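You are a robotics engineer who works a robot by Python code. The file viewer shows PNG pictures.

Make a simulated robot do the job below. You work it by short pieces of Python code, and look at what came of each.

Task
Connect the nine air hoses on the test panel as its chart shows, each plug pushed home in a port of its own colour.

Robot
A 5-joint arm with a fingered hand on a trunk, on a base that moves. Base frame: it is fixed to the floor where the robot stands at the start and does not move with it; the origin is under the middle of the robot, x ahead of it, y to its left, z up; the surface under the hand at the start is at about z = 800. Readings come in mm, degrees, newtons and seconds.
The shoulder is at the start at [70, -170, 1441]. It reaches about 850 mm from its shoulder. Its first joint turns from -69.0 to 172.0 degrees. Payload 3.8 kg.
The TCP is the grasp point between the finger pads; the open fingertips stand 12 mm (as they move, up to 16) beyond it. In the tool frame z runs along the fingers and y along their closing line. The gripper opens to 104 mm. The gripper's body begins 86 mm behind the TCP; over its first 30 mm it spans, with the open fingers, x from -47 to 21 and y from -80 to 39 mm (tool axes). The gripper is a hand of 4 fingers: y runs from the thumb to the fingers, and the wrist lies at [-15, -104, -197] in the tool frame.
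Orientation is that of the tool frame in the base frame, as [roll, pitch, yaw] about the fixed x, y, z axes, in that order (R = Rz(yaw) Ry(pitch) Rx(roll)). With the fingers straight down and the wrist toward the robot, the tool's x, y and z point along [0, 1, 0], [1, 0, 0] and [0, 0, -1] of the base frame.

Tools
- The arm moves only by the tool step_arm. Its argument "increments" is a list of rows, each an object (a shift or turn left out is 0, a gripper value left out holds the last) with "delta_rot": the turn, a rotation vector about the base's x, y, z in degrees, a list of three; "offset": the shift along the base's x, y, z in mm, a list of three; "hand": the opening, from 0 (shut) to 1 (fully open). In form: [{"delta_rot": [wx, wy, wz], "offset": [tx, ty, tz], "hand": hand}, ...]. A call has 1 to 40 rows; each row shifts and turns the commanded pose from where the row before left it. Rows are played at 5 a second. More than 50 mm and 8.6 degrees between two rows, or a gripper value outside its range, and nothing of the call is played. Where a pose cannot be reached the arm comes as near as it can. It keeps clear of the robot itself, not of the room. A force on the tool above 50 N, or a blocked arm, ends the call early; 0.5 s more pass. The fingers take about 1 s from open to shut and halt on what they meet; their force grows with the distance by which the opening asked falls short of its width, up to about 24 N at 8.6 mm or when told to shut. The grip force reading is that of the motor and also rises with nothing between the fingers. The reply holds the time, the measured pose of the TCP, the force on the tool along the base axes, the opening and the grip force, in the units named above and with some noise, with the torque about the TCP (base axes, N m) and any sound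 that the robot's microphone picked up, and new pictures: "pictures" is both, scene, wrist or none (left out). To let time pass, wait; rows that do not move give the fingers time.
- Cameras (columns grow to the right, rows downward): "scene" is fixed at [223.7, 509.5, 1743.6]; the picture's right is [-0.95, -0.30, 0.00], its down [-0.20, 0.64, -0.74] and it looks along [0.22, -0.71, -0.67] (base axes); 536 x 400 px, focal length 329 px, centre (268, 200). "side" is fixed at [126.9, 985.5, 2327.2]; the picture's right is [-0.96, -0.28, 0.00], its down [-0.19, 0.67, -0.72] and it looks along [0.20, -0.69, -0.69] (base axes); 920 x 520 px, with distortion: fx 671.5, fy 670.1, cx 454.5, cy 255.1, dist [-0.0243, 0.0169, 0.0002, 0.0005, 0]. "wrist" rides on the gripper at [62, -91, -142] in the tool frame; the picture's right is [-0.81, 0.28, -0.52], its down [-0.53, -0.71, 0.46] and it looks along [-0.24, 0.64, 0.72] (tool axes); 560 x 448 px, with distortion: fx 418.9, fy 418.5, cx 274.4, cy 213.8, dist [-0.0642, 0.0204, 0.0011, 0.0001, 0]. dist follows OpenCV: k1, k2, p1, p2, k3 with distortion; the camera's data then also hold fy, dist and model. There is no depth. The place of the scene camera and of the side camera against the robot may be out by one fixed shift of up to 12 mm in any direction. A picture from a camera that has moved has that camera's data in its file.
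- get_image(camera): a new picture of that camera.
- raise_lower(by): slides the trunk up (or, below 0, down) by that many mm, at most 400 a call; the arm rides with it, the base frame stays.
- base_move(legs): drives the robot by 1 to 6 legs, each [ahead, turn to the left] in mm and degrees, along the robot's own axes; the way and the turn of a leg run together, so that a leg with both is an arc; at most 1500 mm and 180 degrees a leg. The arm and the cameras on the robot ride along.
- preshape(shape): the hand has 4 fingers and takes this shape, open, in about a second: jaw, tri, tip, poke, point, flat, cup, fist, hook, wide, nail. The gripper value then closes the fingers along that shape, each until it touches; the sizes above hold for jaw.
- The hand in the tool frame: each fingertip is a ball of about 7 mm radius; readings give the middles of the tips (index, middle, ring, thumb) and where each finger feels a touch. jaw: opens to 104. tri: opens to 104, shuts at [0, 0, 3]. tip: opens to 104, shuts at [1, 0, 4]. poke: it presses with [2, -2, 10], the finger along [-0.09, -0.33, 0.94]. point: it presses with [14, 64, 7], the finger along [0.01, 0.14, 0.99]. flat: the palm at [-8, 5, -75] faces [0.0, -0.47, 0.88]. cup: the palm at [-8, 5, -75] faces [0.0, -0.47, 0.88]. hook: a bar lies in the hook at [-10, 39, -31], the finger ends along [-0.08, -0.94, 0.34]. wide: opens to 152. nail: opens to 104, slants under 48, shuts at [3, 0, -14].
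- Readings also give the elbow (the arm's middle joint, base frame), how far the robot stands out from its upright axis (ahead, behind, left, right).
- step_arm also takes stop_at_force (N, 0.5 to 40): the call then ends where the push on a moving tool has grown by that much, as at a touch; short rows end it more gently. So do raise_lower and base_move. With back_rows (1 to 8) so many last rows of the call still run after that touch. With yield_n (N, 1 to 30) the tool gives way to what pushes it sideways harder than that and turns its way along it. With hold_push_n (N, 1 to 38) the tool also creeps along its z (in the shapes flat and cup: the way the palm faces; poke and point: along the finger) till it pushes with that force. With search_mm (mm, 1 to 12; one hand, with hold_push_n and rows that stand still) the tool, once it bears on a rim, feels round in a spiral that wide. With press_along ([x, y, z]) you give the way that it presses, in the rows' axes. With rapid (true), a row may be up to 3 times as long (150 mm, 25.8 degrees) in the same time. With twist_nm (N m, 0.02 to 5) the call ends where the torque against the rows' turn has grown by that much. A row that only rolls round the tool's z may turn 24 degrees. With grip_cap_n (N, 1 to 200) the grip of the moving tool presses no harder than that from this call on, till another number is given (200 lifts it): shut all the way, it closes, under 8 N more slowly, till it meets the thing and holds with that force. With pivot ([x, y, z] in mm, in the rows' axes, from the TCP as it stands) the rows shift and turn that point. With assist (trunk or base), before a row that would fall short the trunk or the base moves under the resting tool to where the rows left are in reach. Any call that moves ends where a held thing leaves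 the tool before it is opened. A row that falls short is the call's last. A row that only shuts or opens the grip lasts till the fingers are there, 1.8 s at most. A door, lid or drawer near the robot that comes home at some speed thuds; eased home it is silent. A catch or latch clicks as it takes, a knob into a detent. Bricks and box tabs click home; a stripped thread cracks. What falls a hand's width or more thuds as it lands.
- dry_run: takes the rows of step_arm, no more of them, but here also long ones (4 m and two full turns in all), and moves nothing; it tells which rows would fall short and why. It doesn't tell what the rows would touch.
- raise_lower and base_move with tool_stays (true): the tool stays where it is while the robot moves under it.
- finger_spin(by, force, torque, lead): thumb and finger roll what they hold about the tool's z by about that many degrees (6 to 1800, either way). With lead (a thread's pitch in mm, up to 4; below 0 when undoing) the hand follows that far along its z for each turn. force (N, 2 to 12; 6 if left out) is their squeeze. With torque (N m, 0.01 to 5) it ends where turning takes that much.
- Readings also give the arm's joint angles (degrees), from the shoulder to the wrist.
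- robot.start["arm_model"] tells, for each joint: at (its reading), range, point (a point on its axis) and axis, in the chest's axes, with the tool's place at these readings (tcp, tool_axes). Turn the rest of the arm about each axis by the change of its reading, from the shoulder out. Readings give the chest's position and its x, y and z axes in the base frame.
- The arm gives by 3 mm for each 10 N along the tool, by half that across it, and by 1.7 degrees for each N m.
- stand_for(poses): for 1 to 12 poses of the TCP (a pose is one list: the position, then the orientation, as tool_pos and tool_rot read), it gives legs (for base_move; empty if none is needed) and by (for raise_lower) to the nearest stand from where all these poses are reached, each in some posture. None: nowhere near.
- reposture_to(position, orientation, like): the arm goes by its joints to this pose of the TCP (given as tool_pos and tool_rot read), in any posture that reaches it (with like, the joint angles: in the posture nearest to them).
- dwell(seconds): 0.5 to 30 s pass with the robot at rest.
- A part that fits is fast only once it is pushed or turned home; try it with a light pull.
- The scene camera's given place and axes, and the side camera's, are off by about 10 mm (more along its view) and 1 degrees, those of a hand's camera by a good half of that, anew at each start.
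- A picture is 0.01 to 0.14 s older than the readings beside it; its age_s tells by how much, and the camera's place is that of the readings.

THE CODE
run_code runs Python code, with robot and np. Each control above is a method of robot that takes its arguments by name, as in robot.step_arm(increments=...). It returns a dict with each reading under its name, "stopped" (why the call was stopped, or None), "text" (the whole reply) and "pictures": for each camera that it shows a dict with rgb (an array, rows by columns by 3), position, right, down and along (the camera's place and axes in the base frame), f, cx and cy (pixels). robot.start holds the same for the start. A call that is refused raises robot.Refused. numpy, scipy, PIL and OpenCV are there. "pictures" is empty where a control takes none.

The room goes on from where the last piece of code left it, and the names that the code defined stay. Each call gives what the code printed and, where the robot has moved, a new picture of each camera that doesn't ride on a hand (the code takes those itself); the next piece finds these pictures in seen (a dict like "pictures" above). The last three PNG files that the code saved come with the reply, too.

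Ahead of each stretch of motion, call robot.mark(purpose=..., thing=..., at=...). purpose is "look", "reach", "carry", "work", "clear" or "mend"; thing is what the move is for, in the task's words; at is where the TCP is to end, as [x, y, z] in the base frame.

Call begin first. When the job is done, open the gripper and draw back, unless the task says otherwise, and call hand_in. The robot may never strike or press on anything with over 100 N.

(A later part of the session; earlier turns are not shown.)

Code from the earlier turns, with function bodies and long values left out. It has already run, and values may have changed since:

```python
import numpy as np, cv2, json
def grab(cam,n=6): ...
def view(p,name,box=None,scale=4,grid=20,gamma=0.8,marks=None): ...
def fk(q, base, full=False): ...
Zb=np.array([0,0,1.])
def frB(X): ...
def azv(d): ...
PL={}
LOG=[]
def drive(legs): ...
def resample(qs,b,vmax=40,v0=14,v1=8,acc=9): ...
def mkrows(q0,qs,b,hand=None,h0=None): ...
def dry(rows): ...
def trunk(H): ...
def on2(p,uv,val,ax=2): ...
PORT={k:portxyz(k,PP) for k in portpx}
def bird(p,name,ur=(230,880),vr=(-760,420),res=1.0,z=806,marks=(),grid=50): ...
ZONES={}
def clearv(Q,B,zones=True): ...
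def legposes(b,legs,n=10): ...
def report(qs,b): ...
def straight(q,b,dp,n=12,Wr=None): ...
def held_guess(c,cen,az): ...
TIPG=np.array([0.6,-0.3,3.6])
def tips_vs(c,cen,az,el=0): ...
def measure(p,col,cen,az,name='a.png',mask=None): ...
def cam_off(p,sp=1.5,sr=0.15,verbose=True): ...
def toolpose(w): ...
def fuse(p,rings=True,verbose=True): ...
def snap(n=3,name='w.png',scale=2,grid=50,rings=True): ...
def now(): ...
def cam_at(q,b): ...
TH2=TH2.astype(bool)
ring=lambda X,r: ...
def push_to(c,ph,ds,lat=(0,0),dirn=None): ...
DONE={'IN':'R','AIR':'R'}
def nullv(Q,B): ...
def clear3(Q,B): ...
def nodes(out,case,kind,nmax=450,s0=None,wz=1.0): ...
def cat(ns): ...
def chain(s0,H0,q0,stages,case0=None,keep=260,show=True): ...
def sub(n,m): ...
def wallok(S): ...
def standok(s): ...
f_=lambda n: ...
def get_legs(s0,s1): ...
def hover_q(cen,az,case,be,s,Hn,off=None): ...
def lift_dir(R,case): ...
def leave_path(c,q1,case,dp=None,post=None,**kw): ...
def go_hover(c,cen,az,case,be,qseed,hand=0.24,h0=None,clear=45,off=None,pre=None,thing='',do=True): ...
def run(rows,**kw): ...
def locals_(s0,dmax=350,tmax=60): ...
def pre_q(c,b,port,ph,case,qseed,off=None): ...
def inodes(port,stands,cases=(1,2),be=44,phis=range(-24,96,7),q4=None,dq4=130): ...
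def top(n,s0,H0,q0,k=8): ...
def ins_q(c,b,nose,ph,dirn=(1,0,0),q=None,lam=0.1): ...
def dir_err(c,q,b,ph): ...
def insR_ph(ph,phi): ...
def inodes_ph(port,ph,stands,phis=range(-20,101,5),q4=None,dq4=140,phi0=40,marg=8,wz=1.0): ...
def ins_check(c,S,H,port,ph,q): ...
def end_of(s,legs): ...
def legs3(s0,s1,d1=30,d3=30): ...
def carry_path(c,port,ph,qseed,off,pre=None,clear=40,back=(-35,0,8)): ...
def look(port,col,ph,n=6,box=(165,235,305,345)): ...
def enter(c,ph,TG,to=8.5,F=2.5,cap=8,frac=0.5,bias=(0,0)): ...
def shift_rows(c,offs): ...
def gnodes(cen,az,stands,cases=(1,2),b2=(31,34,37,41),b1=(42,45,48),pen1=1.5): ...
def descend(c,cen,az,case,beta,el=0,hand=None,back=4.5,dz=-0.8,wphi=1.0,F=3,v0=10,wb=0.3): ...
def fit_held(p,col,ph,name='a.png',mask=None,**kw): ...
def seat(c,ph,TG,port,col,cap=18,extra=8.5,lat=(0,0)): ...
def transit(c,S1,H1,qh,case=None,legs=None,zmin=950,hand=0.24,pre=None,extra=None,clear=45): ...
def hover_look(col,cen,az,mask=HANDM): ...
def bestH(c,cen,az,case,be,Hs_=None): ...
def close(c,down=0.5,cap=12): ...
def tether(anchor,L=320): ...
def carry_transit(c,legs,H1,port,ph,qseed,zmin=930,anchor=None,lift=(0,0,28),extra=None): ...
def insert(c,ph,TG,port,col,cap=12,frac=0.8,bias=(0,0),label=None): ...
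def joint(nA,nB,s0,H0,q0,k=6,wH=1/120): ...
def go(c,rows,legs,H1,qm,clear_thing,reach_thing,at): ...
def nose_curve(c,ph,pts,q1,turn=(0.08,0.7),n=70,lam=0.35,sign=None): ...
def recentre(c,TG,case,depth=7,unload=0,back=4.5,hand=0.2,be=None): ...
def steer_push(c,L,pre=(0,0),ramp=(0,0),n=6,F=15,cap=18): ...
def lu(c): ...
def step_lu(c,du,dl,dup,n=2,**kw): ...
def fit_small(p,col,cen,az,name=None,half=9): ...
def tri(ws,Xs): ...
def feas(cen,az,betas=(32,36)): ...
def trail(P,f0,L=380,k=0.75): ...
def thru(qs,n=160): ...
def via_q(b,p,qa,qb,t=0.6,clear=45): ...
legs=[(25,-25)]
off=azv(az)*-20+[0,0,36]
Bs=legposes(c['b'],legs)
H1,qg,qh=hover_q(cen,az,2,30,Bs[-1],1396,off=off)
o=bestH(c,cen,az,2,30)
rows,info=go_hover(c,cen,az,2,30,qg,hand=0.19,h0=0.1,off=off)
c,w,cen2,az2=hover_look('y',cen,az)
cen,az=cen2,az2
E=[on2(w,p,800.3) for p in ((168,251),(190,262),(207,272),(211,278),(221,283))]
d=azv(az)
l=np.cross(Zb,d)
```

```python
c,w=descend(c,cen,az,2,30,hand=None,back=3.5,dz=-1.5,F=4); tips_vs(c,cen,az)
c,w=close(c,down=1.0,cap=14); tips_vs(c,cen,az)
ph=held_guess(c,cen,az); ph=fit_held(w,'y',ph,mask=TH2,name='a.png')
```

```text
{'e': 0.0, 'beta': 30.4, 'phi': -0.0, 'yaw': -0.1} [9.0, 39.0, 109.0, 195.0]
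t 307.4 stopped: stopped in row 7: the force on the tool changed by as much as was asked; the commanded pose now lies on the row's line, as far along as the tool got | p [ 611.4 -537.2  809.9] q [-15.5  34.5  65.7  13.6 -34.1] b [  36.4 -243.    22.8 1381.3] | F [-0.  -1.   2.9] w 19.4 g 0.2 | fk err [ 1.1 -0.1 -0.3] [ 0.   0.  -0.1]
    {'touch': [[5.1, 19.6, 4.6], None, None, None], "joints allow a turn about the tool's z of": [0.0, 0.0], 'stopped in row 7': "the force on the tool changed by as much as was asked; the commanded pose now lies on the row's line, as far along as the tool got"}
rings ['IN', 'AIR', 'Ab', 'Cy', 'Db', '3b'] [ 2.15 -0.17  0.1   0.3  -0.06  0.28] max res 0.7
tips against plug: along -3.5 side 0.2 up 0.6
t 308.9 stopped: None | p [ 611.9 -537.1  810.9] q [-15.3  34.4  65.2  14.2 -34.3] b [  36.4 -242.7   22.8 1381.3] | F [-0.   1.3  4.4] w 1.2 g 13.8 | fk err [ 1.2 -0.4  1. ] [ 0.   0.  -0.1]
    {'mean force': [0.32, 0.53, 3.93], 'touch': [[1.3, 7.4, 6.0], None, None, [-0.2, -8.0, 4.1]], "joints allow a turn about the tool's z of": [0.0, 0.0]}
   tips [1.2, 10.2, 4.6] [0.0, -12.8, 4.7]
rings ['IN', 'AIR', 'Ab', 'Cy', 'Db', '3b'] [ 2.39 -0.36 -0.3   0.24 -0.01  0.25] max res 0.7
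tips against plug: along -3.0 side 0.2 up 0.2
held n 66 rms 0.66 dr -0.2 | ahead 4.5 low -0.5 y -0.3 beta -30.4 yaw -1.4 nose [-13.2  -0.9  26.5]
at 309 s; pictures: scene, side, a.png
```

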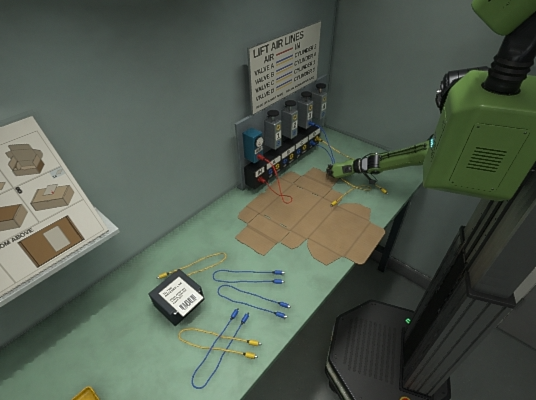

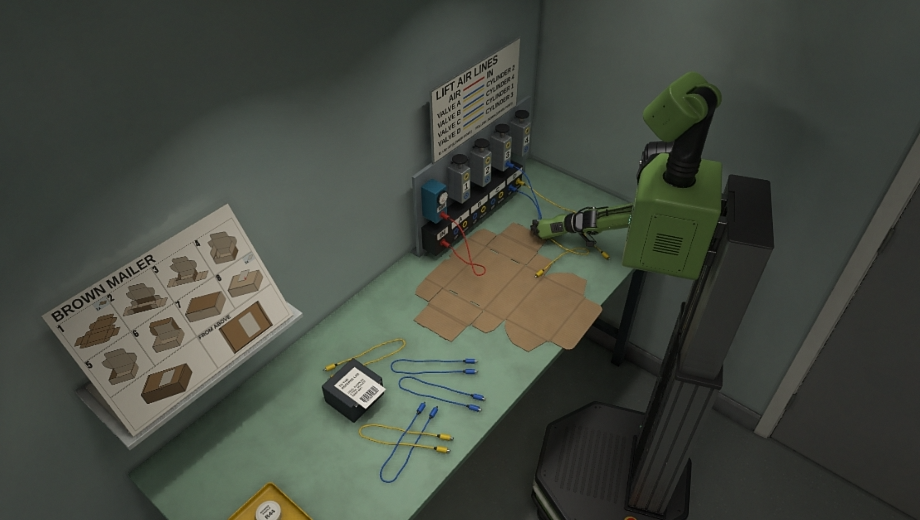

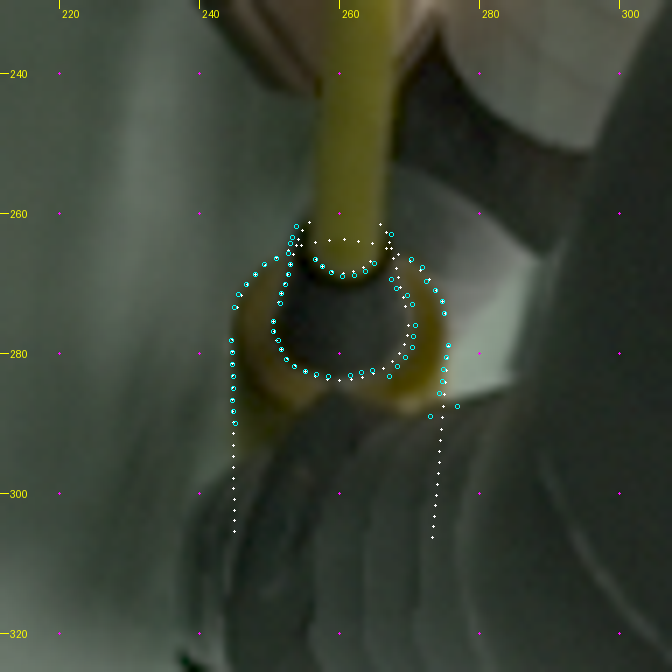

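```python
ins_check(c,c['b'],c['b'][3],'Cy',ph,[12,29,60,-37,-114])
pre=straight(c['q'],c['b'],(0,2,22))
rows=carry_path(c,'Cy',ph,[12,29,60,-37,-114],np.array([-7,0,0.]),pre=pre,clear=25,back=(-35,2,6)); print(dry(rows))
```

```text
1381.3 [   4.   31.   72.  -42. -112.] [  10.   29.   64.  -40. -116.] [  15.   29.   58.  -38. -119.] e 0.0 0.0 phi 72.1 73.0 dir [ 0. -0.] [-0.  0.] [-0.  0.] clear [29.0, 32.0, 110.0, 176.0]
pre [   9.   30.   66.  -40. -115.] phi 72.6 err 0.0 0.01 0.0 dir [ 0. -0.] end [  15.   29.   58.  -38. -119.] clear [29.0, 32.0, 110.0, 176.0]
rows 19 env [-6  2 15 19 22 24 25 27 28 25 25 26 26 26 26 26 24 18 16] self 176.0
  path [[611, -536, 814], [611, -534, 835], [627, -535, 841], [647, -536, 844], [668, -534, 847], [686, -534, 854], [698, -537, 862], [710, -539, 869], [721, -539, 872], [729, -538, 872]] [ 729. -538.  872.]
  nose [[-39, -2, -6], [-33, -2, -3], [-27, -2, -1], [-21, -2, 0], [-16, -1, 1], [-10, 0, 0], [-7, 0, 0]]
every row is in reach
at 309 s; pictures: scene, side
```

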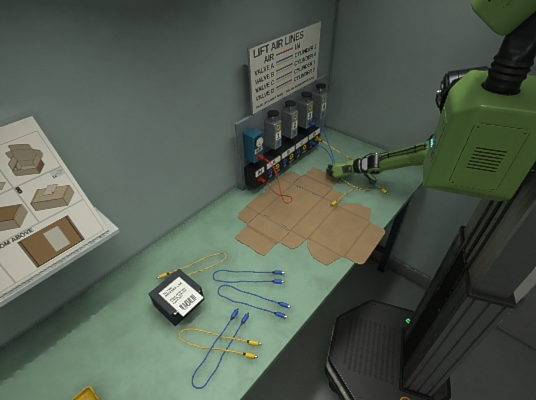

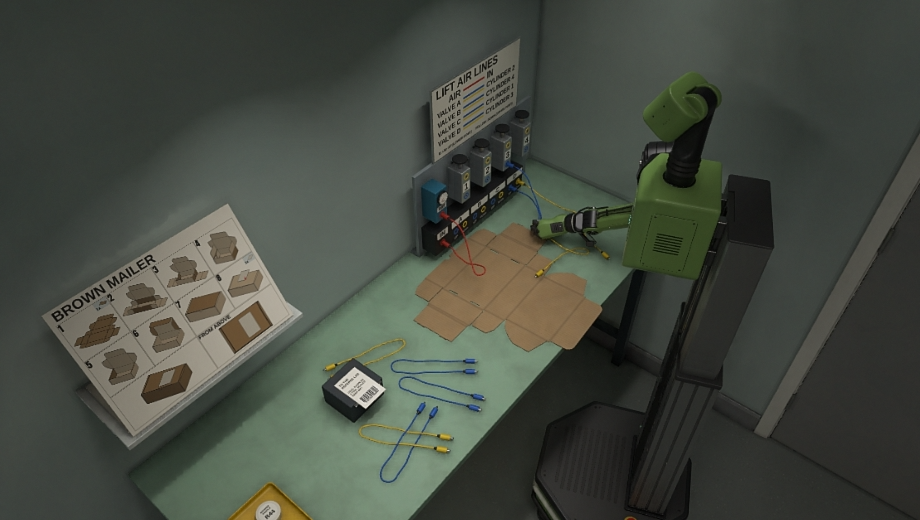

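```python
robot.mark(purpose='carry',thing='yellow hose plug to valve C DOWN',at=list(frB(PORT['Cy']-[30,0,0])))
r=run(rows); assert r['stopped'] is None
c,w,ph,TG=look('Cy','y',ph,n=4)
```

```text
t 313.2 stopped: None | p [ 732.2 -539.7  871.2] q [   8.7   29.8   65.7  -40.5 -115.2] b [  37.1 -243.2   22.8 1381.3] | F [-0.8 -0.2 -0.5] w 1.6 g 6.1 | fk err [ 2.9  0.1 -0.2] [ 0.  -0.  -0.1]
    {'touch': [[-0.1, 5.1, 5.0], None, None, [-0.4, -8.3, 4.1]], "joints allow a turn about the tool's z of": [0.0, 0.0]}
rings ['Db', 'Dy'] [ 1.01  0.31 -0.15  0.06 -0.02  0.04] max res 0.2
held n 61 rms 0.54 dr -0.1 | ahead 5.1 low -0.2 y -0.7 beta -30.0 yaw -1.4 nose [-13.1  -1.3  27.2]
TG [-0.1  0.   0. ] nose-port [-7.2 -2.1 -0.4] dir [-0.8 -0.2] rear [-42.4  -1.6  -0.3]
at 313 s; pictures: scene, side, a.png
```

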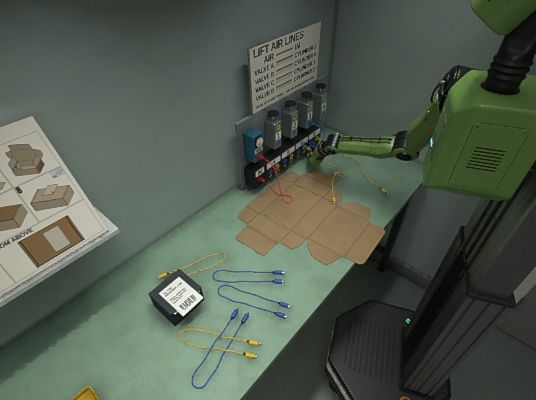

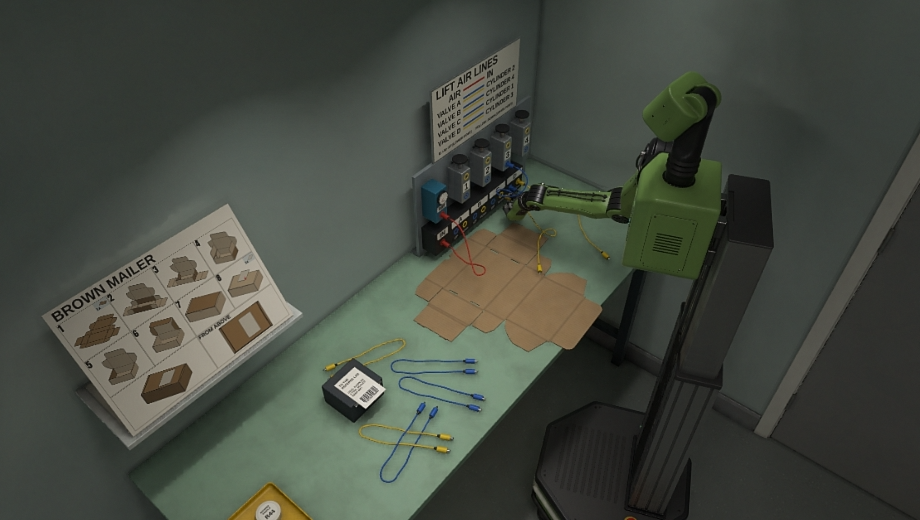

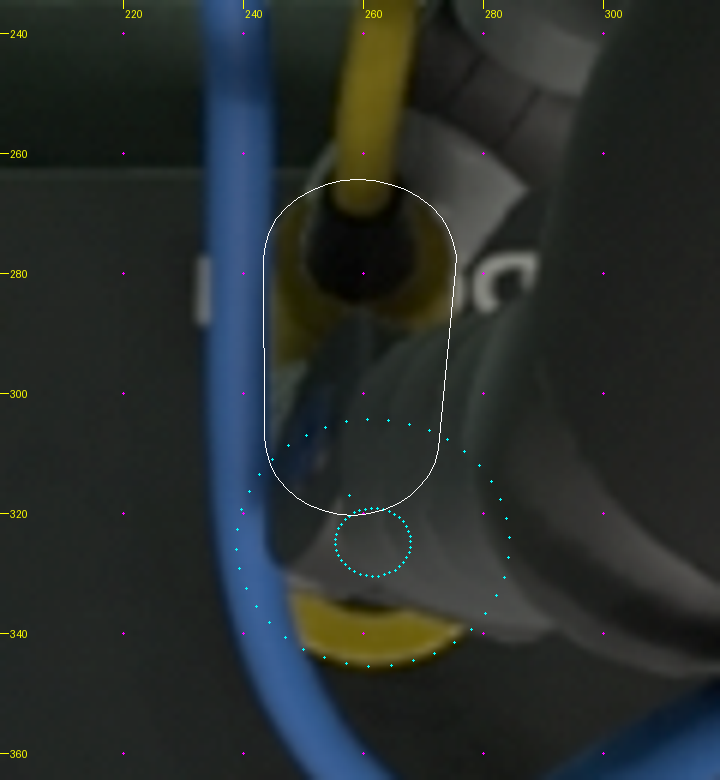

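```python
c,w,ph,TG,ok=insert(c,ph,TG,'Cy','y',cap=14,label='yellow plug into valve C DOWN'); print(ok)
```

```text
end q [  12.   29.   61.  -39. -118.] dir [-0.2 -0. ]
t 315.5 stopped: stopped in row 9: the force on the tool changed by as much as was asked; the commanded pose now lies on the row's line, as far along as the tool got | p [ 739.9 -537.8  870.7] q [  11.1   29.2   62.4  -39.1 -117. ] b [  36.9 -243.1   22.8 1381.3] | F [-1.9 -0.1 -1.4] w 0.0 g 10.5 | fk err [ 0.3 -0.3  0.5] [-0.1 -0.1 -0.1]
    {'touch': [[0.5, 5.9, 5.2], None, None, [-0.3, -7.7, 3.5]], "joints allow a turn about the tool's z of": [0.0, 0.0], 'stopped in row 9': "the force on the tool changed by as much as was asked; the commanded pose now lies on the row's line, as far along as the tool got"}
rings ['Db', 'Dy'] [ 2.    0.34 -0.29  0.07 -0.02  0.05] max res 0.2
held n 55 rms 0.41 dr 0.2 | ahead 4.8 low -0.0 y -0.7 beta -27.5 yaw -1.7 nose [-11.8  -1.5  27.6]
TG [-0.1  0.1  0. ] nose-port [ 3.3 -1.1 -1. ] dir [-2.8 -0.4] rear [-31.9   0.6  -0.7]
t 317.8 stopped: None | p [ 748.5 -539.4  870.9] q [  13.8   28.8   58.5  -37.9 -118.8] b [  35.7 -243.3   22.8 1380.9] | F [-12.7   1.6  -1.5] w 0.0 g 18.1 | fk err [-0.3 -0.6  2.5] [-0.  -0.1  0.2]
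    {'touch': [[0.4, 5.7, 5.4], None, None, [0.2, -8.2, 4.1]], "joints allow a turn about the tool's z of": [0.0, 0.0], 'heard': 'snap'}
rings ['Db', 'Dy'] [ 1.74  0.83  0.21  0.06 -0.05  0.07] max res 0.1
held n 53 rms 0.51 dr 0.2 | ahead 3.3 low 0.5 y -0.7 beta -30.1 yaw -1.7 nose [-11.7  -1.4  26. ]
SNAP nose [10.6 -1.3 -1.5]
t 319.1 stopped: None | p [ 748.  -538.4  871. ] q [  12.3   29.1   60.8  -38.2 -118.1] b [  39.5 -243.2   22.8 1382.3] | F [ 4.5 -1.1 -1.8] w 0.0 g 18.2 | fk err [-0.7 -0.9 -1.7] [ 0.1 -0.  -0.2]
    {'mean force': [3.53, -2.8, -2.09], 'touch': [[-0.1, 5.8, 5.3], None, None, [0.0, -7.9, 3.5]], "joints allow a turn about the tool's z of": [0.0, 0.0]}
rings ['Db', 'Dy'] [ 0.65  0.37 -1.11  0.06  0.03  0.05] max res 0.2
held n 52 rms 0.71 dr 0.2 | ahead 4.8 low 0.3 y -0.6 beta -26.6 yaw -1.6 nose [-11.1  -1.4  28. ]
PULL [ 4.4 -1.2 -2.1] nose [10.3 -1.9 -1.4]
True
at 319 s; pictures: scene, side, a.png
```

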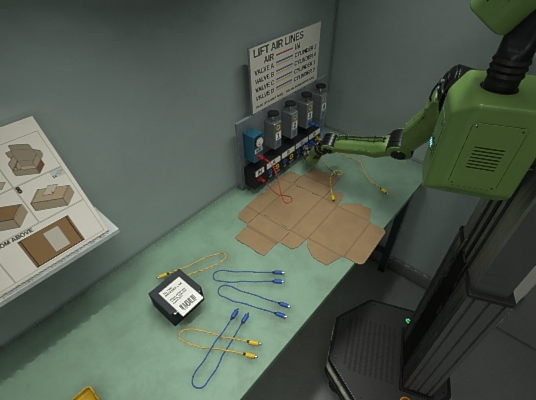

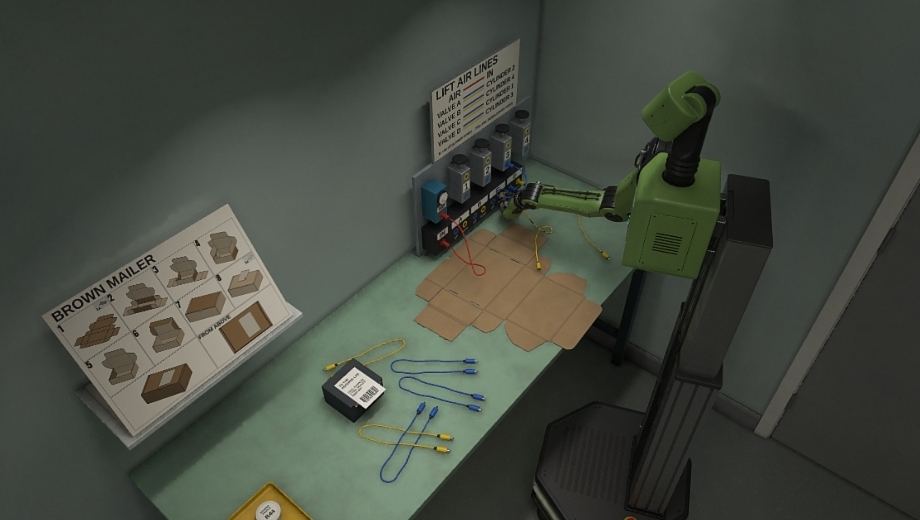

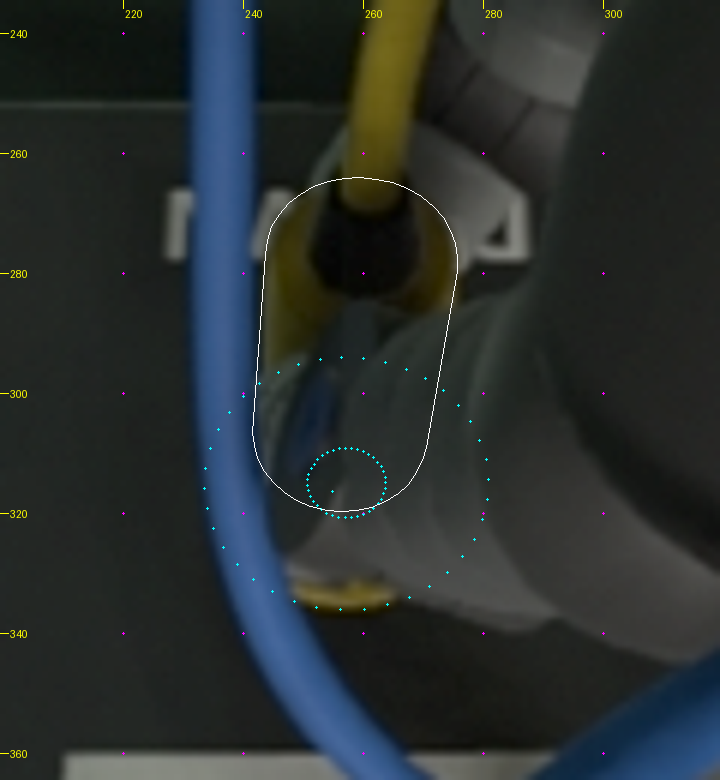

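```python
DONE['Cy']='Y1'
sd=grab('side',4); sc=grab('scene',4); bird(sd,'b.png',(250,870),(-800,-150),0.6); bird(sc,'a.png',(250,870),(-800,-150),0.8); view(w,'w.png',None,1.5,grid=50)
def standok2(s,umax=265):
    s=np.asarray(s); c_=np.cos(np.radians(s[...,2])); n=np.sin(np.radians(s[...,2])); ok=s[...,0]<umax
    for x,y in((-272,100),(-272,-100),(-110,100),(-110,-100)): ok=ok&(s[...,0]+c_*x-n*y<205)
    return ok&wallok(s)
cen,az=PL['Y4f']
GG=np.array([[u,v,p] for u in range(50,251,25) for v in range(-330,-149,20) for p in range(-10,36,5)],float); GG=GG[standok2(GG)]; print(len(GG))
for a_ in (156,160):
    n=gnodes(cen,a_,GG,cases=(2,),b2=(29,31,33,35)); print(a_,len(n['S']))
    for j in np.argsort(n['cs']+n['S'][:,0]/300)[:8]: print('    ',n['S'][j],n['H'][j],n['Q'][j].round(),n['x'][j],'cs',n['cs'][j].round(2),'cl',n['hf'][j].round(),n['hz'][j].round(),n['nv'][j].round(2))
```

```text
890
156 5
     [ 250. -170.    5.] 1452.0 [  -2.   24.   46. -106.   85.] 33 cs 1.75 cl 16.0 39.0 [ 0.06  0.01 -0.09 -0.45  0.66  0.6 ]
     [ 200. -230.   10.] 1460.0 [   5.   20.   37. -107.   88.] 31 cs 2.18 cl 16.0 38.0 [ 0.07  0.   -0.1  -0.43  0.64  0.64]
     [ 225. -150.    5.] 1444.0 [   1.   26.   44. -105.   84.] 35 cs 2.32 cl 17.0 41.0 [ 0.07 -0.   -0.1  -0.45  0.72  0.53]
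     [ 250. -150.    5.] 1452.0 [   0.   25.   41. -102.   83.] 33 cs 2.56 cl 16.0 39.0 [ 0.07 -0.01 -0.11 -0.42  0.74  0.53]
     [ 150. -170.   10.] 1428.0 [   9.   27.   37. -107.   84.] 35 cs 3.33 cl 19.0 41.0 [ 0.1  -0.02 -0.11 -0.41  0.8   0.43]
160 8
     [ 200. -190.   10.] 1452.0 [  -1.   23.   47. -106.   87.] 35 cs 1.73 cl 18.0 54.0 [ 0.06  0.02 -0.09 -0.53  0.6   0.61]
     [ 225. -190.   10.] 1452.0 [  -1.   23.   44. -106.   85.] 31 cs 1.65 cl 16.0 51.0 [ 0.06  0.01 -0.09 -0.48  0.62  0.62]
     [ 250. -190.   10.] 1460.0 [  -2.   22.   41. -104.   84.] 29 cs 1.97 cl 15.0 50.0 [ 0.06  0.01 -0.1  -0.45  0.64  0.62]
     [ 200. -170.   10.] 1444.0 [   1.   25.   43. -106.   83.] 33 cs 2.2 cl 17.0 52.0 [ 0.07  0.   -0.1  -0.48  0.69  0.54]
     [ 225. -170.   10.] 1444.0 [   0.   25.   40. -105.   81.] 29 cs 2.38 cl 15.0 50.0 [ 0.07 -0.   -0.11 -0.43  0.72  0.55]
     [ 225. -150.   10.] 1436.0 [   0.   27.   40. -105.   79.] 29 cs 2.72 cl 16.0 50.0 [ 0.08 -0.01 -0.11 -0.42  0.76  0.49]
     [ 175. -150.   10.] 1436.0 [   5.   27.   40. -104.   82.] 35 cs 3.01 cl 18.0 54.0 [ 0.09 -0.01 -0.11 -0.47  0.76  0.45]
     [ 200. -150.   10.] 1436.0 [   4.   27.   37. -104.   80.] 31 cs 3.14 cl 15.0 52.0 [ 0.09 -0.02 -0.12 -0.42  0.79  0.45]
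at 319 s; pictures: b.png, a.png, w.png
```

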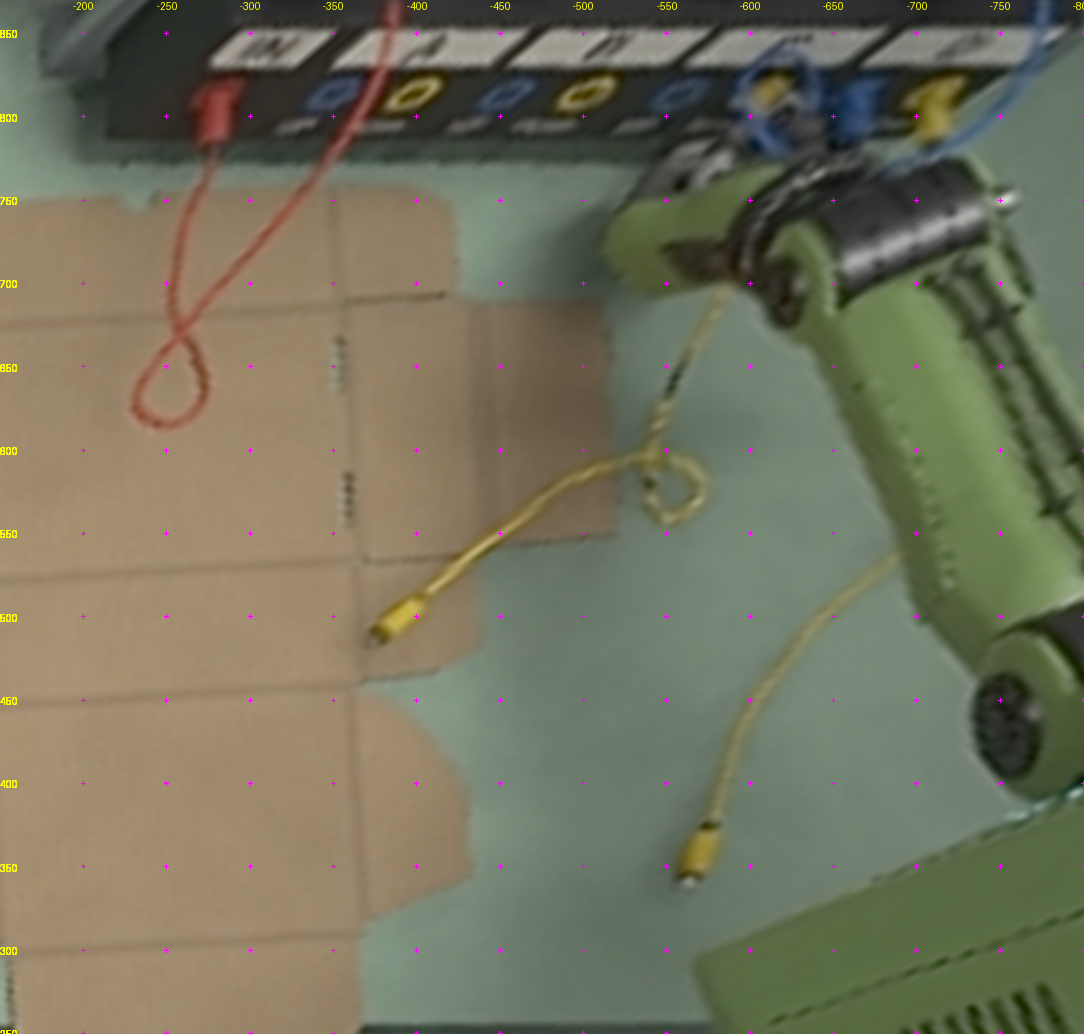

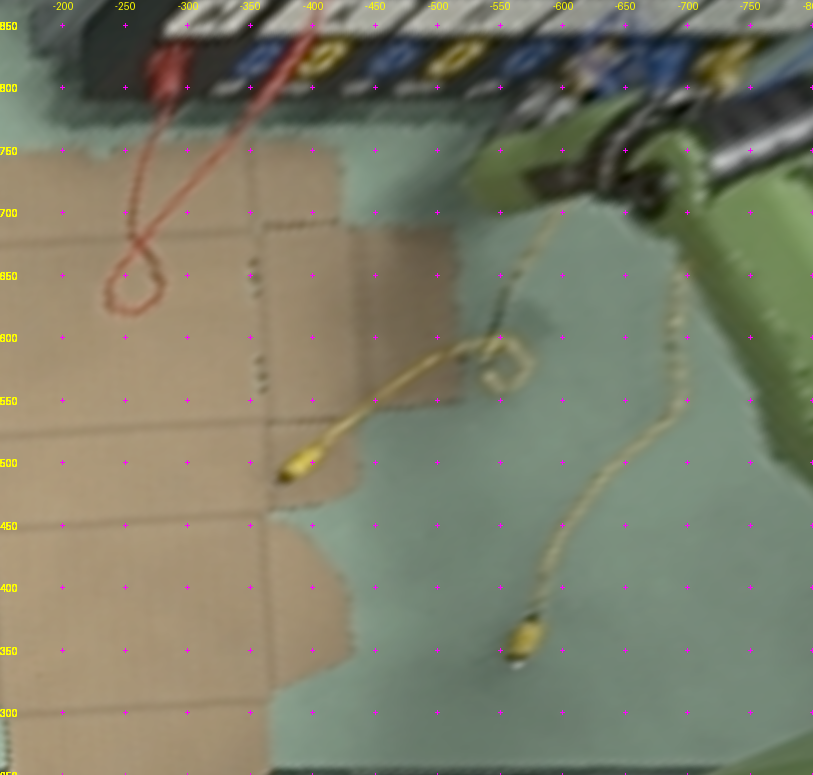

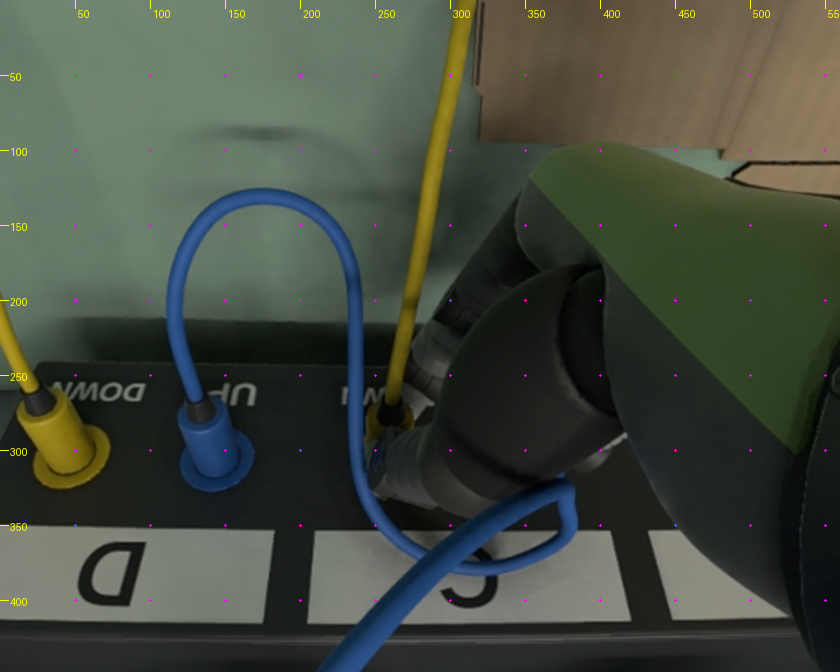

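```python
standok=standok2
Hs=np.arange(1120,1481,8.)
GG=np.array([[u,v,p] for u in range(150,251,20) for v in range(-260,-159,20) for p in np.arange(2,17,2.)],float); GG=GG[standok2(GG)]
nG=gnodes(cen,157.5,GG,cases=(2,),b2=(30,31,32,33)); print(len(nG['S']))
for j in np.argsort(nG['cs'])[:6]: print('    ',nG['S'][j],nG['H'][j],nG['Q'][j].round(),nG['x'][j],'cs',nG['cs'][j].round(2),'cl',nG['hf'][j].round(),nG['hz'][j].round(),nG['nv'][j].round(2))
s0=np.array([215,-210,9.]); L_=locals_(s0,300,70); print(len(L_))
nI=inodes('3y',L_,cases=(2,),be=32,phis=range(-120,121,8),q4=88,dq4=140); print(len(nI['S']))
js=top(nI,np.r_[s0,1465],1465,np.array([0,22,44,-106,86.]),k=10)
```

```text
22
     [ 250. -240.   10.] 1476.0 [  -4.   18.   46. -105.   91.] 32 cs 1.04 cl 17.0 43.0 [ 0.04  0.03 -0.07 -0.49  0.48  0.73]
     [ 250. -180.    6.] 1452.0 [  -4.   23.   49. -107.   86.] 33 cs 1.36 cl 16.0 44.0 [ 0.06  0.02 -0.08 -0.48  0.6   0.64]
     [ 250. -200.    8.] 1460.0 [  -3.   22.   45. -106.   86.] 31 cs 1.44 cl 16.0 43.0 [ 0.06  0.02 -0.09 -0.46  0.59  0.66]
     [ 210. -260.   12.] 1476.0 [   2.   17.   39. -105.   92.] 32 cs 1.51 cl 16.0 43.0 [ 0.05  0.02 -0.08 -0.48  0.51  0.71]
     [ 230. -220.   10.] 1468.0 [  -1.   20.   42. -105.   89.] 32 cs 1.6 cl 17.0 43.0 [ 0.06  0.02 -0.09 -0.48  0.57  0.67]
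     [ 210. -220.   10.] 1460.0 [   2.   21.   42. -107.   88.] 32 cs 1.63 cl 16.0 44.0 [ 0.06  0.01 -0.09 -0.47  0.59  0.65]
370
108
0 4.77 case 2 [ 125. -250.   39.] 1476.0 [-48.  75. 105. -59. -47.] x 80 cs 2.14 cl 40.0 43.0 null [-0.06 -0.02 -0.06 -0.08 -0.9   0.42] legs [-56.  17. -44.  13.]
9 6.13 case 2 [ 165. -213.   -1.] 1196.0 [11. 46. 80. 50. 58.] x -88 cs 3.09 cl 42.0 21.0 null [ 0.23  0.01 -0.06 -0.55 -0.02  0.84] legs [-42.  -8.  -8.  -2.]
1 6.15 case 2 [  92. -230.    9.] 1212.0 [13. 52. 67. 55. 53.] x -80 cs 2.96 cl 42.0 28.0 null [ 0.22 -0.02 -0.06 -0.46 -0.05  0.89] legs [-63.   0. -63.   0.]
4 6.16 case 2 [ 116. -221.    4.] 1196.0 [15. 46. 72. 52. 57.] x -88 cs 3.03 cl 42.0 21.0 null [ 0.22 -0.01 -0.05 -0.54 -0.02  0.84] legs [-100.   -5.   -0.    0.]
8 6.19 case 2 [ 141. -218.    4.] 1164.0 [ 9. 59. 81. 48. 54.] x -72 cs 3.09 cl 42.0 36.0 null [ 0.27 -0.01 -0.05 -0.41  0.02  0.91] legs [ -0.   0. -75.  -5.]
12 6.27 case 2 [ 190. -212.   -1.] 1172.0 [ 6. 59. 88. 47. 54.] x -72 cs 3.24 cl 42.0 36.0 null [ 0.28  0.   -0.06 -0.39 -0.01  0.92] legs [-21.  -8.  -4.  -2.]
3 6.32 case 2 [  67. -233.    9.] 1188.0 [20. 48. 64. 53. 57.] x -88 cs 3.01 cl 42.0 21.0 null [ 0.21 -0.02 -0.04 -0.54 -0.04  0.84] legs [-75.   0. -75.   0.]
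13 6.33 case 2 [ 215. -210.   -6.] 1180.0 [ 8. 47. 89. 46. 60.] x -88 cs 3.25 cl 42.0 20.0 null [ 0.25  0.03 -0.07 -0.53 -0.03  0.85] legs [ 0. -8. -0. -7.]
2 6.37 case 2 [  44. -245.   14.] 1196.0 [18. 53. 60. 55. 53.] x -80 cs 2.97 cl 42.0 29.0 null [ 0.23 -0.03 -0.05 -0.45 -0.06  0.89] legs [   0.    0. -175.    5.]
18 6.44 case 2 [ 215. -210.   -1.] 1308.0 [ 3. 40. 69. 67. 50.] x -88 cs 3.62 cl 42.0 21.0 null [ 0.18  0.01 -0.11 -0.49 -0.15  0.86] legs [ 0. -8. -0. -2.]
at 319 s; pictures: none, as the robot has not moved
```

```python
s0=np.array([225,-228,10.]); L_=locals_(s0,300,50)
nI=inodes('3y',L_,cases=(2,),be=32,phis=range(24,105,8),q4=-60,dq4=100); print(len(nI['S']))
js=top(nI,np.r_[s0,1468],1468,np.array([0,22,44,-106,0.]),k=10)
ph0=(np.array([-13.6,-0.8,26.]),np.array([-np.sin(np.radians(32)),-0.025,np.cos(np.radians(32))]))
lowv=np.array([np.cos(np.radians(32)),0,np.sin(np.radians(32))])
qa=np.array([-1,20,42,-105,89.]); j=js[0]; ba=np.r_[s0,1468]; bb=np.r_[nI['S'][j],nI['H'][j]]
for t in np.linspace(0,1,9):
    p,R=fk(qa+(nI['Q'][j]-qa)*t,ba+(bb-ba)*t); print(p.round(),'nose',(R@ph0[1]).round(2),'low',(R@lowv).round(2),'thumb',(-R[:,1]).round(2))
```

```text
148
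6 2.65 case 2 [ 249. -223.   15.] 1468.0 [-29.  51. 121. -61. -88.] x 72 cs 0.94 cl 42.0 45.0 null [ 0.07 -0.03  0.05  0.48  0.87  0.14] legs [13.  3. 12.  2.]
15 2.74 case 2 [ 225. -228.   20.] 1468.0 [-33.  58. 119. -60. -76.] x 72 cs 1.05 cl 42.0 45.0 null [ 0.08 -0.01  0.05  0.35  0.94 -0.02] legs [ 0.  0.  0. 10.]
93 2.91 case 2 [ 225. -228.   10.] 1396.0 [ -12.   40.  126.  -78. -112.] x 80 cs 1.87 cl 41.0 43.0 null [ 0.01 -0.09  0.07  0.69  0.56  0.46] legs [0. 0. 0. 0.]
13 3.2 case 2 [ 200. -230.    0.] 1476.0 [   0.   17.  107.  -64. -134.] x 72 cs 1.03 cl 42.0 45.0 null [-0.   -0.09  0.03  0.72  0.19  0.67] legs [-21.  -8.  -4.  -2.]
9 3.24 case 2 [ 126. -241.    5.] 1476.0 [   9.   19.   95.  -62. -131.] x 72 cs 0.97 cl 42.0 45.0 null [-0.01 -0.09  0.03  0.72  0.22  0.66] legs [-100.   -5.   -0.    0.]
74 3.26 case 2 [ 201. -235.   25.] 1460.0 [-40.  68. 118. -59. -60.] x 72 cs 1.46 cl 41.0 46.0 null [-0.09 -0.03 -0.03 -0.11 -0.95  0.28] legs [-14.   8. -11.   7.]
17 3.27 case 2 [ 175. -232.    0.] 1468.0 [   5.   16.  103.  -65. -136.] x 72 cs 1.07 cl 42.0 45.0 null [-0.01 -0.09  0.02  0.72  0.16  0.68] legs [-42.  -8.  -8.  -2.]
10 3.38 case 2 [ 101. -244.    5.] 1460.0 [  14.   18.   92.  -64. -133.] x 72 cs 1.0 cl 42.0 45.0 null [-0.01 -0.09  0.03  0.72  0.18  0.67] legs [  -0.    0. -125.   -5.]
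5 3.4 case 2 [  53. -258.   10.] 1468.0 [  18.   21.   82.  -60. -130.] x 72 cs 0.92 cl 42.0 45.0 null [-0.01 -0.08  0.03  0.72  0.23  0.66] legs [-88.   0. -88.   0.]
36 3.43 case 2 [ 250. -227.   -5.] 1468.0 [  -4.   14.  114.  -66. -139.] x 72 cs 1.15 cl 42.0 45.0 null [-0.01 -0.09  0.02  0.71  0.11  0.69] legs [14. -8. 11. -7.]
[ 354. -580.  814.] nose [-0.92  0.4   0.01] low [-0.01 -0.01 -1.  ] thumb [ 0.37  0.93 -0.01]
[ 392. -615.  821.] nose [-0.99  0.1   0.02] low [ 0.    0.27 -0.96] thumb [0.08 0.96 0.27]
[ 434. -648.  837.] nose [-0.96 -0.27 -0.  ] low [-0.13  0.46 -0.88] thumb [-0.26  0.84  0.47]
[ 480. -676.  862.] nose [-0.77 -0.64 -0.04] low [-0.36  0.49 -0.79] thumb [-0.55  0.58  0.61]
[ 533. -693.  893.] nose [-0.41 -0.91 -0.07] low [-0.61  0.33 -0.72] thumb [-0.69  0.22  0.69]
[ 591. -695.  930.] nose [ 0.06 -1.   -0.07] low [-0.76 -0.   -0.65] thumb [-0.65 -0.12  0.75]
[ 651. -676.  973.] nose [ 0.53 -0.85 -0.04] low [-0.7  -0.41 -0.58] thumb [-0.46 -0.36  0.81]
[ 703. -632. 1019.] nose [ 0.87 -0.49 -0.  ] low [-0.43 -0.77 -0.47] thumb [-0.2  -0.42  0.88]
[ 740. -565. 1069.] nose [ 1.   -0.01  0.02] low [ 0.   -0.95 -0.31] thumb [-0.   -0.31  0.95]
at 319 s; pictures: none, as the robot has not moved
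```

```python
pre=straight(c['q'],c['b'],[-16,14,3],n=6); pre=np.r_[pre,straight(pre[-1],c['b'],[-44,16,12],n=10)[1:]]
qs=resample(pre,c['b'],vmax=14,v0=6,v1=8,acc=3); report(qs,c['b'])
robot.mark(purpose='clear',thing='yellow plug in valve C DOWN',at=list(frB(fk(qs[-1],c['b'])[0])))
r=run([{'hand':0.24}]+mkrows(c['q'],qs,c['b'])); w=snap(name=None); c=now(); view(w,'w.png',None,1.5,grid=50)
sd=grab('side',4); view(sd,'sd.png',(480,150,600,260),7,grid=10)
```

```text
rows 9 env [-1  4 10 18 26 34 43 47 48] self 172.0
  path [[746, -535, 873], [741, -531, 874], [735, -526, 875], [728, -522, 877], [719, -519, 879], [711, -515, 882], [702, -512, 884], [694, -509, 886], [689, -507, 888]] [ 689. -507.  888.]
t 322.6 stopped: None | p [ 685.6 -508.3  887.4] q [  -0.5   29.9   83.   -49.4 -112.1] b [  38.1 -243.2   22.8 1380.6] | F [-0.3  0.5 -0.3] w 27.3 g 0.2 | fk err [-0.3  0.1  0.5] [-0.1  0.  -0.1]
    {"joints allow a turn about the tool's z of": [0.0, 0.0]}
rings ['Bb', 'By', 'Cy', 'Db', 'Dy'] [ 1.08  0.34 -0.45  0.14  0.   -0.08] max res 0.5
at 323 s; pictures: scene, side, w.png, sd.png
```

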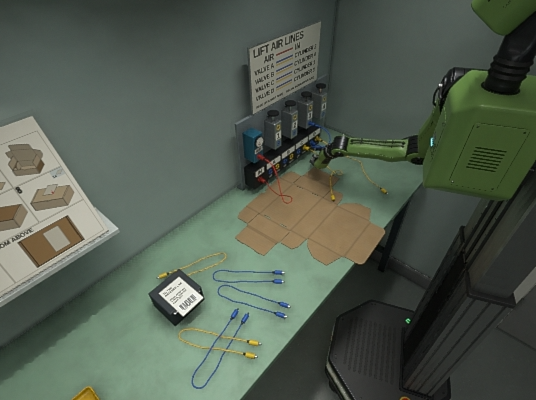

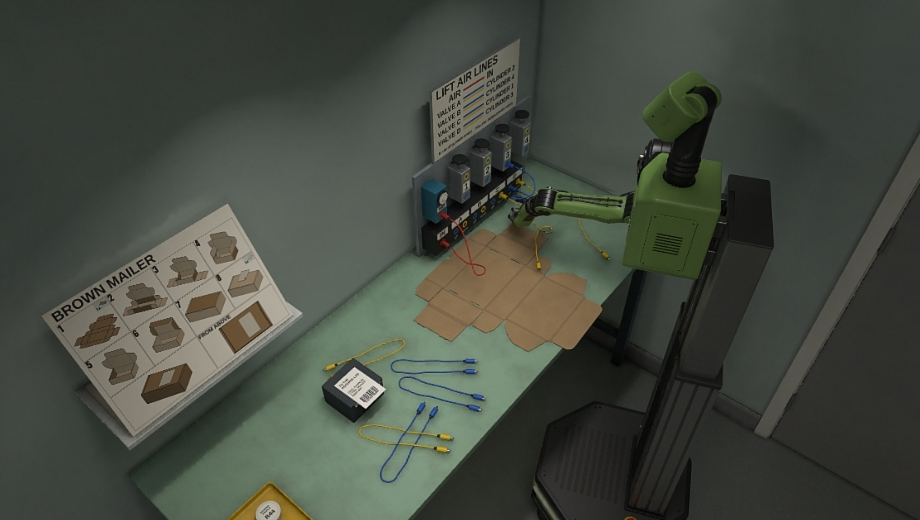

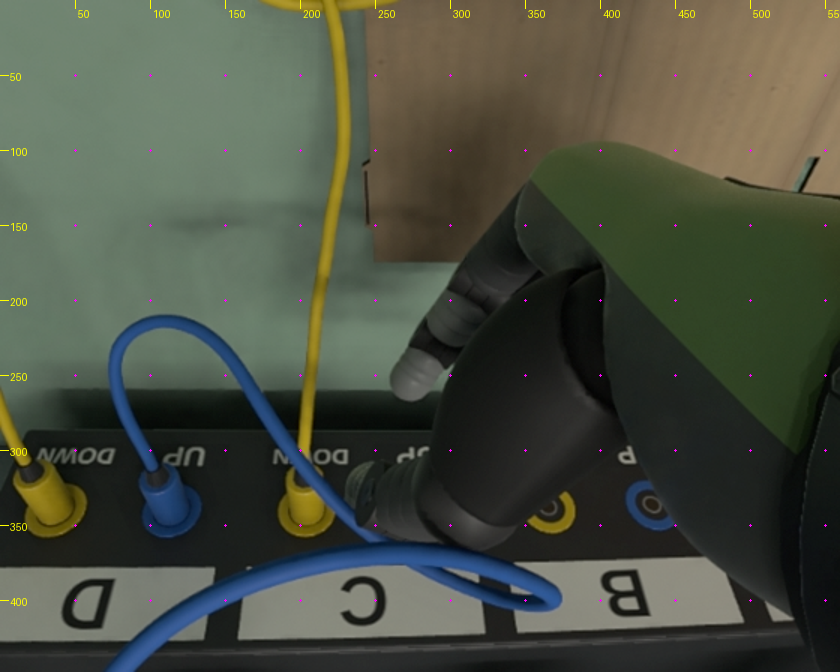

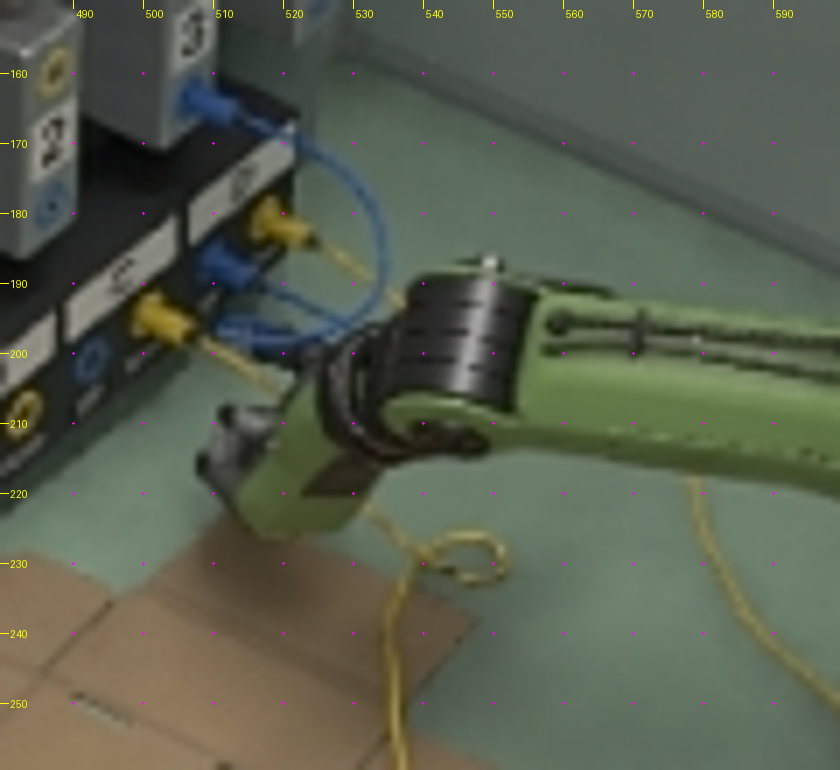

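```python
GG=np.array([[u,v,p] for u in range(210,261,10) for v in range(-260,-199,10) for p in np.arange(7,16,1.)],float); GG=GG[standok2(GG)]
nG=gnodes(cen,157.5,GG,cases=(2,),b2=(30,31,32)); nI=inodes('3y',GG,cases=(2,),be=31,phis=range(56,97,4),q4=-80,dq4=70); print(len(nG['S']),len(nI['S']))
jj=joint(nG,nI,c['b'],1470,np.array([0,22,44,-106,86.]),k=8,wH=1/40)
```

```text
60 378
5.63 [ 260. -200.    7.] legs [116. -16. 111.   0.] | G 1460.0 [  -5.   21.   49. -107.   87.] 32 1.1 [ 0.05  0.02 -0.08 -0.48  0.56  0.68] | I 1468.0 [ -20.   39.  118.  -60. -110.] 76 1.0 hz 43.0
5.7 [ 260. -200.    8.] legs [ 93. -15. 134.   0.] | G 1460.0 [  -4.   22.   45. -106.   86.] 30 1.4 [ 0.05  0.02 -0.09 -0.45  0.59  0.67] | I 1460.0 [ -22.   42.  120.  -61. -106.] 76 1.0 hz 44.0
5.83 [ 260. -230.    9.] legs [  0. -25. 222.  11.] | G 1468.0 [  -4.   19.   46. -107.   89.] 30 1.0 [ 0.05  0.02 -0.08 -0.46  0.51  0.73] | I 1476.0 [ -21.   37.  120.  -61. -107.] 72 0.9 hz 45.0
5.89 [ 250. -200.    8.] legs [103. -15. 114.   0.] | G 1460.0 [  -3.   22.   45. -106.   86.] 31 1.4 [ 0.06  0.02 -0.09 -0.46  0.59  0.66] | I 1468.0 [ -20.   40.  117.  -60. -108.] 76 1.0 hz 44.0
5.9 [ 230. -210.    9.] legs [ 64. -17. 131.   3.] | G 1460.0 [  -1.   21.   45. -107.   87.] 32 1.4 [ 0.06  0.02 -0.08 -0.47  0.58  0.66] | I 1468.0 [ -16.   38.  115.  -62. -111.] 76 1.0 hz 44.0
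5.9 [ 240. -210.    9.] legs [ 53. -17. 152.   3.] | G 1460.0 [  -2.   21.   45. -107.   87.] 31 1.4 [ 0.05  0.02 -0.08 -0.46  0.58  0.67] | I 1468.0 [ -18.   39.  117.  -62. -109.] 76 1.0 hz 43.0
6.0 [ 240. -240.   10.] legs [ 38. -33. 166.  21.] | G 1476.0 [  -2.   18.   43. -105.   91.] 32 1.2 [ 0.05  0.02 -0.08 -0.48  0.5   0.72] | I 1476.0 [ -18.   35.  118.  -62. -109.] 72 0.9 hz 45.0
6.03 [ 250. -240.   10.] legs [ 38. -33. 175.  21.] | G 1476.0 [  -4.   18.   46. -105.   91.] 32 1.0 [ 0.04  0.03 -0.07 -0.49  0.48  0.73] | I 1468.0 [ -20.   37.  121.  -64. -107.] 72 0.9 hz 45.0
at 323 s; pictures: none, as the robot has not moved
```

```python
ZONES['Y1a']=([545,-578,800],[605,-525,835]); ZONES['Cy1']=([660,-548,835],[768,-530,880])
S1=[240,-210,9]; azg=157.5; off=azv(azg)*-20+[0,0,36]
H1,qg,qh=hover_q(cen,azg,2,31,S1,1462,off=off); print(H1,qg.round(),qh.round())
pre=straight(c['q'],c['b'],[-70,8,6],n=10)
rows,legs,qm=transit(c,S1,H1,qh,case=None,pre=pre,zmin=880)
print(dry(rows)); b1=np.r_[end_of(c['b'],legs),H1]; print(fk(qm,b1)[0])
```

```text
1463.0 [  -0.   21.   41. -104.   87.] [  -3.   23.   53. -114.   86.]
mid [ -30.   30.  117. -107.  -10.] clear 60.0 161.0 hand [ 303. -555.  881.] [ 264. -604.  881.] [ 423. -576.  881.]
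rows 21 env [ 4  6 12 38 48 47 45 46 51 60 72 71 68 65 63 61 59 59 59 60 60] self 161.0
  path [[680, -508, 887], [608, -499, 894], [540, -508, 898], [491, -521, 895], [434, -533, 888], [366, -545, 880], [313, -554, 880]] [ 303. -555.  881.]
legs [[73.0, -18.0], [132.0, 4.0]]
rows 20 env [124 120 113 105  96  86  77  68  55  43  34  28  23  20  19  19  21  18  16  15] self 147.0
  path [[421, -577, 961], [417, -579, 952], [412, -581, 932], [408, -585, 903], [403, -590, 874], [398, -594, 854], [393, -595, 843], [388, -592, 839], [385, -586, 841], [384, -581, 845]] [ 384. -580.  846.]
every row is in reach
[ 422.799 -576.065  963.055]
at 323 s; pictures: scene, side
```

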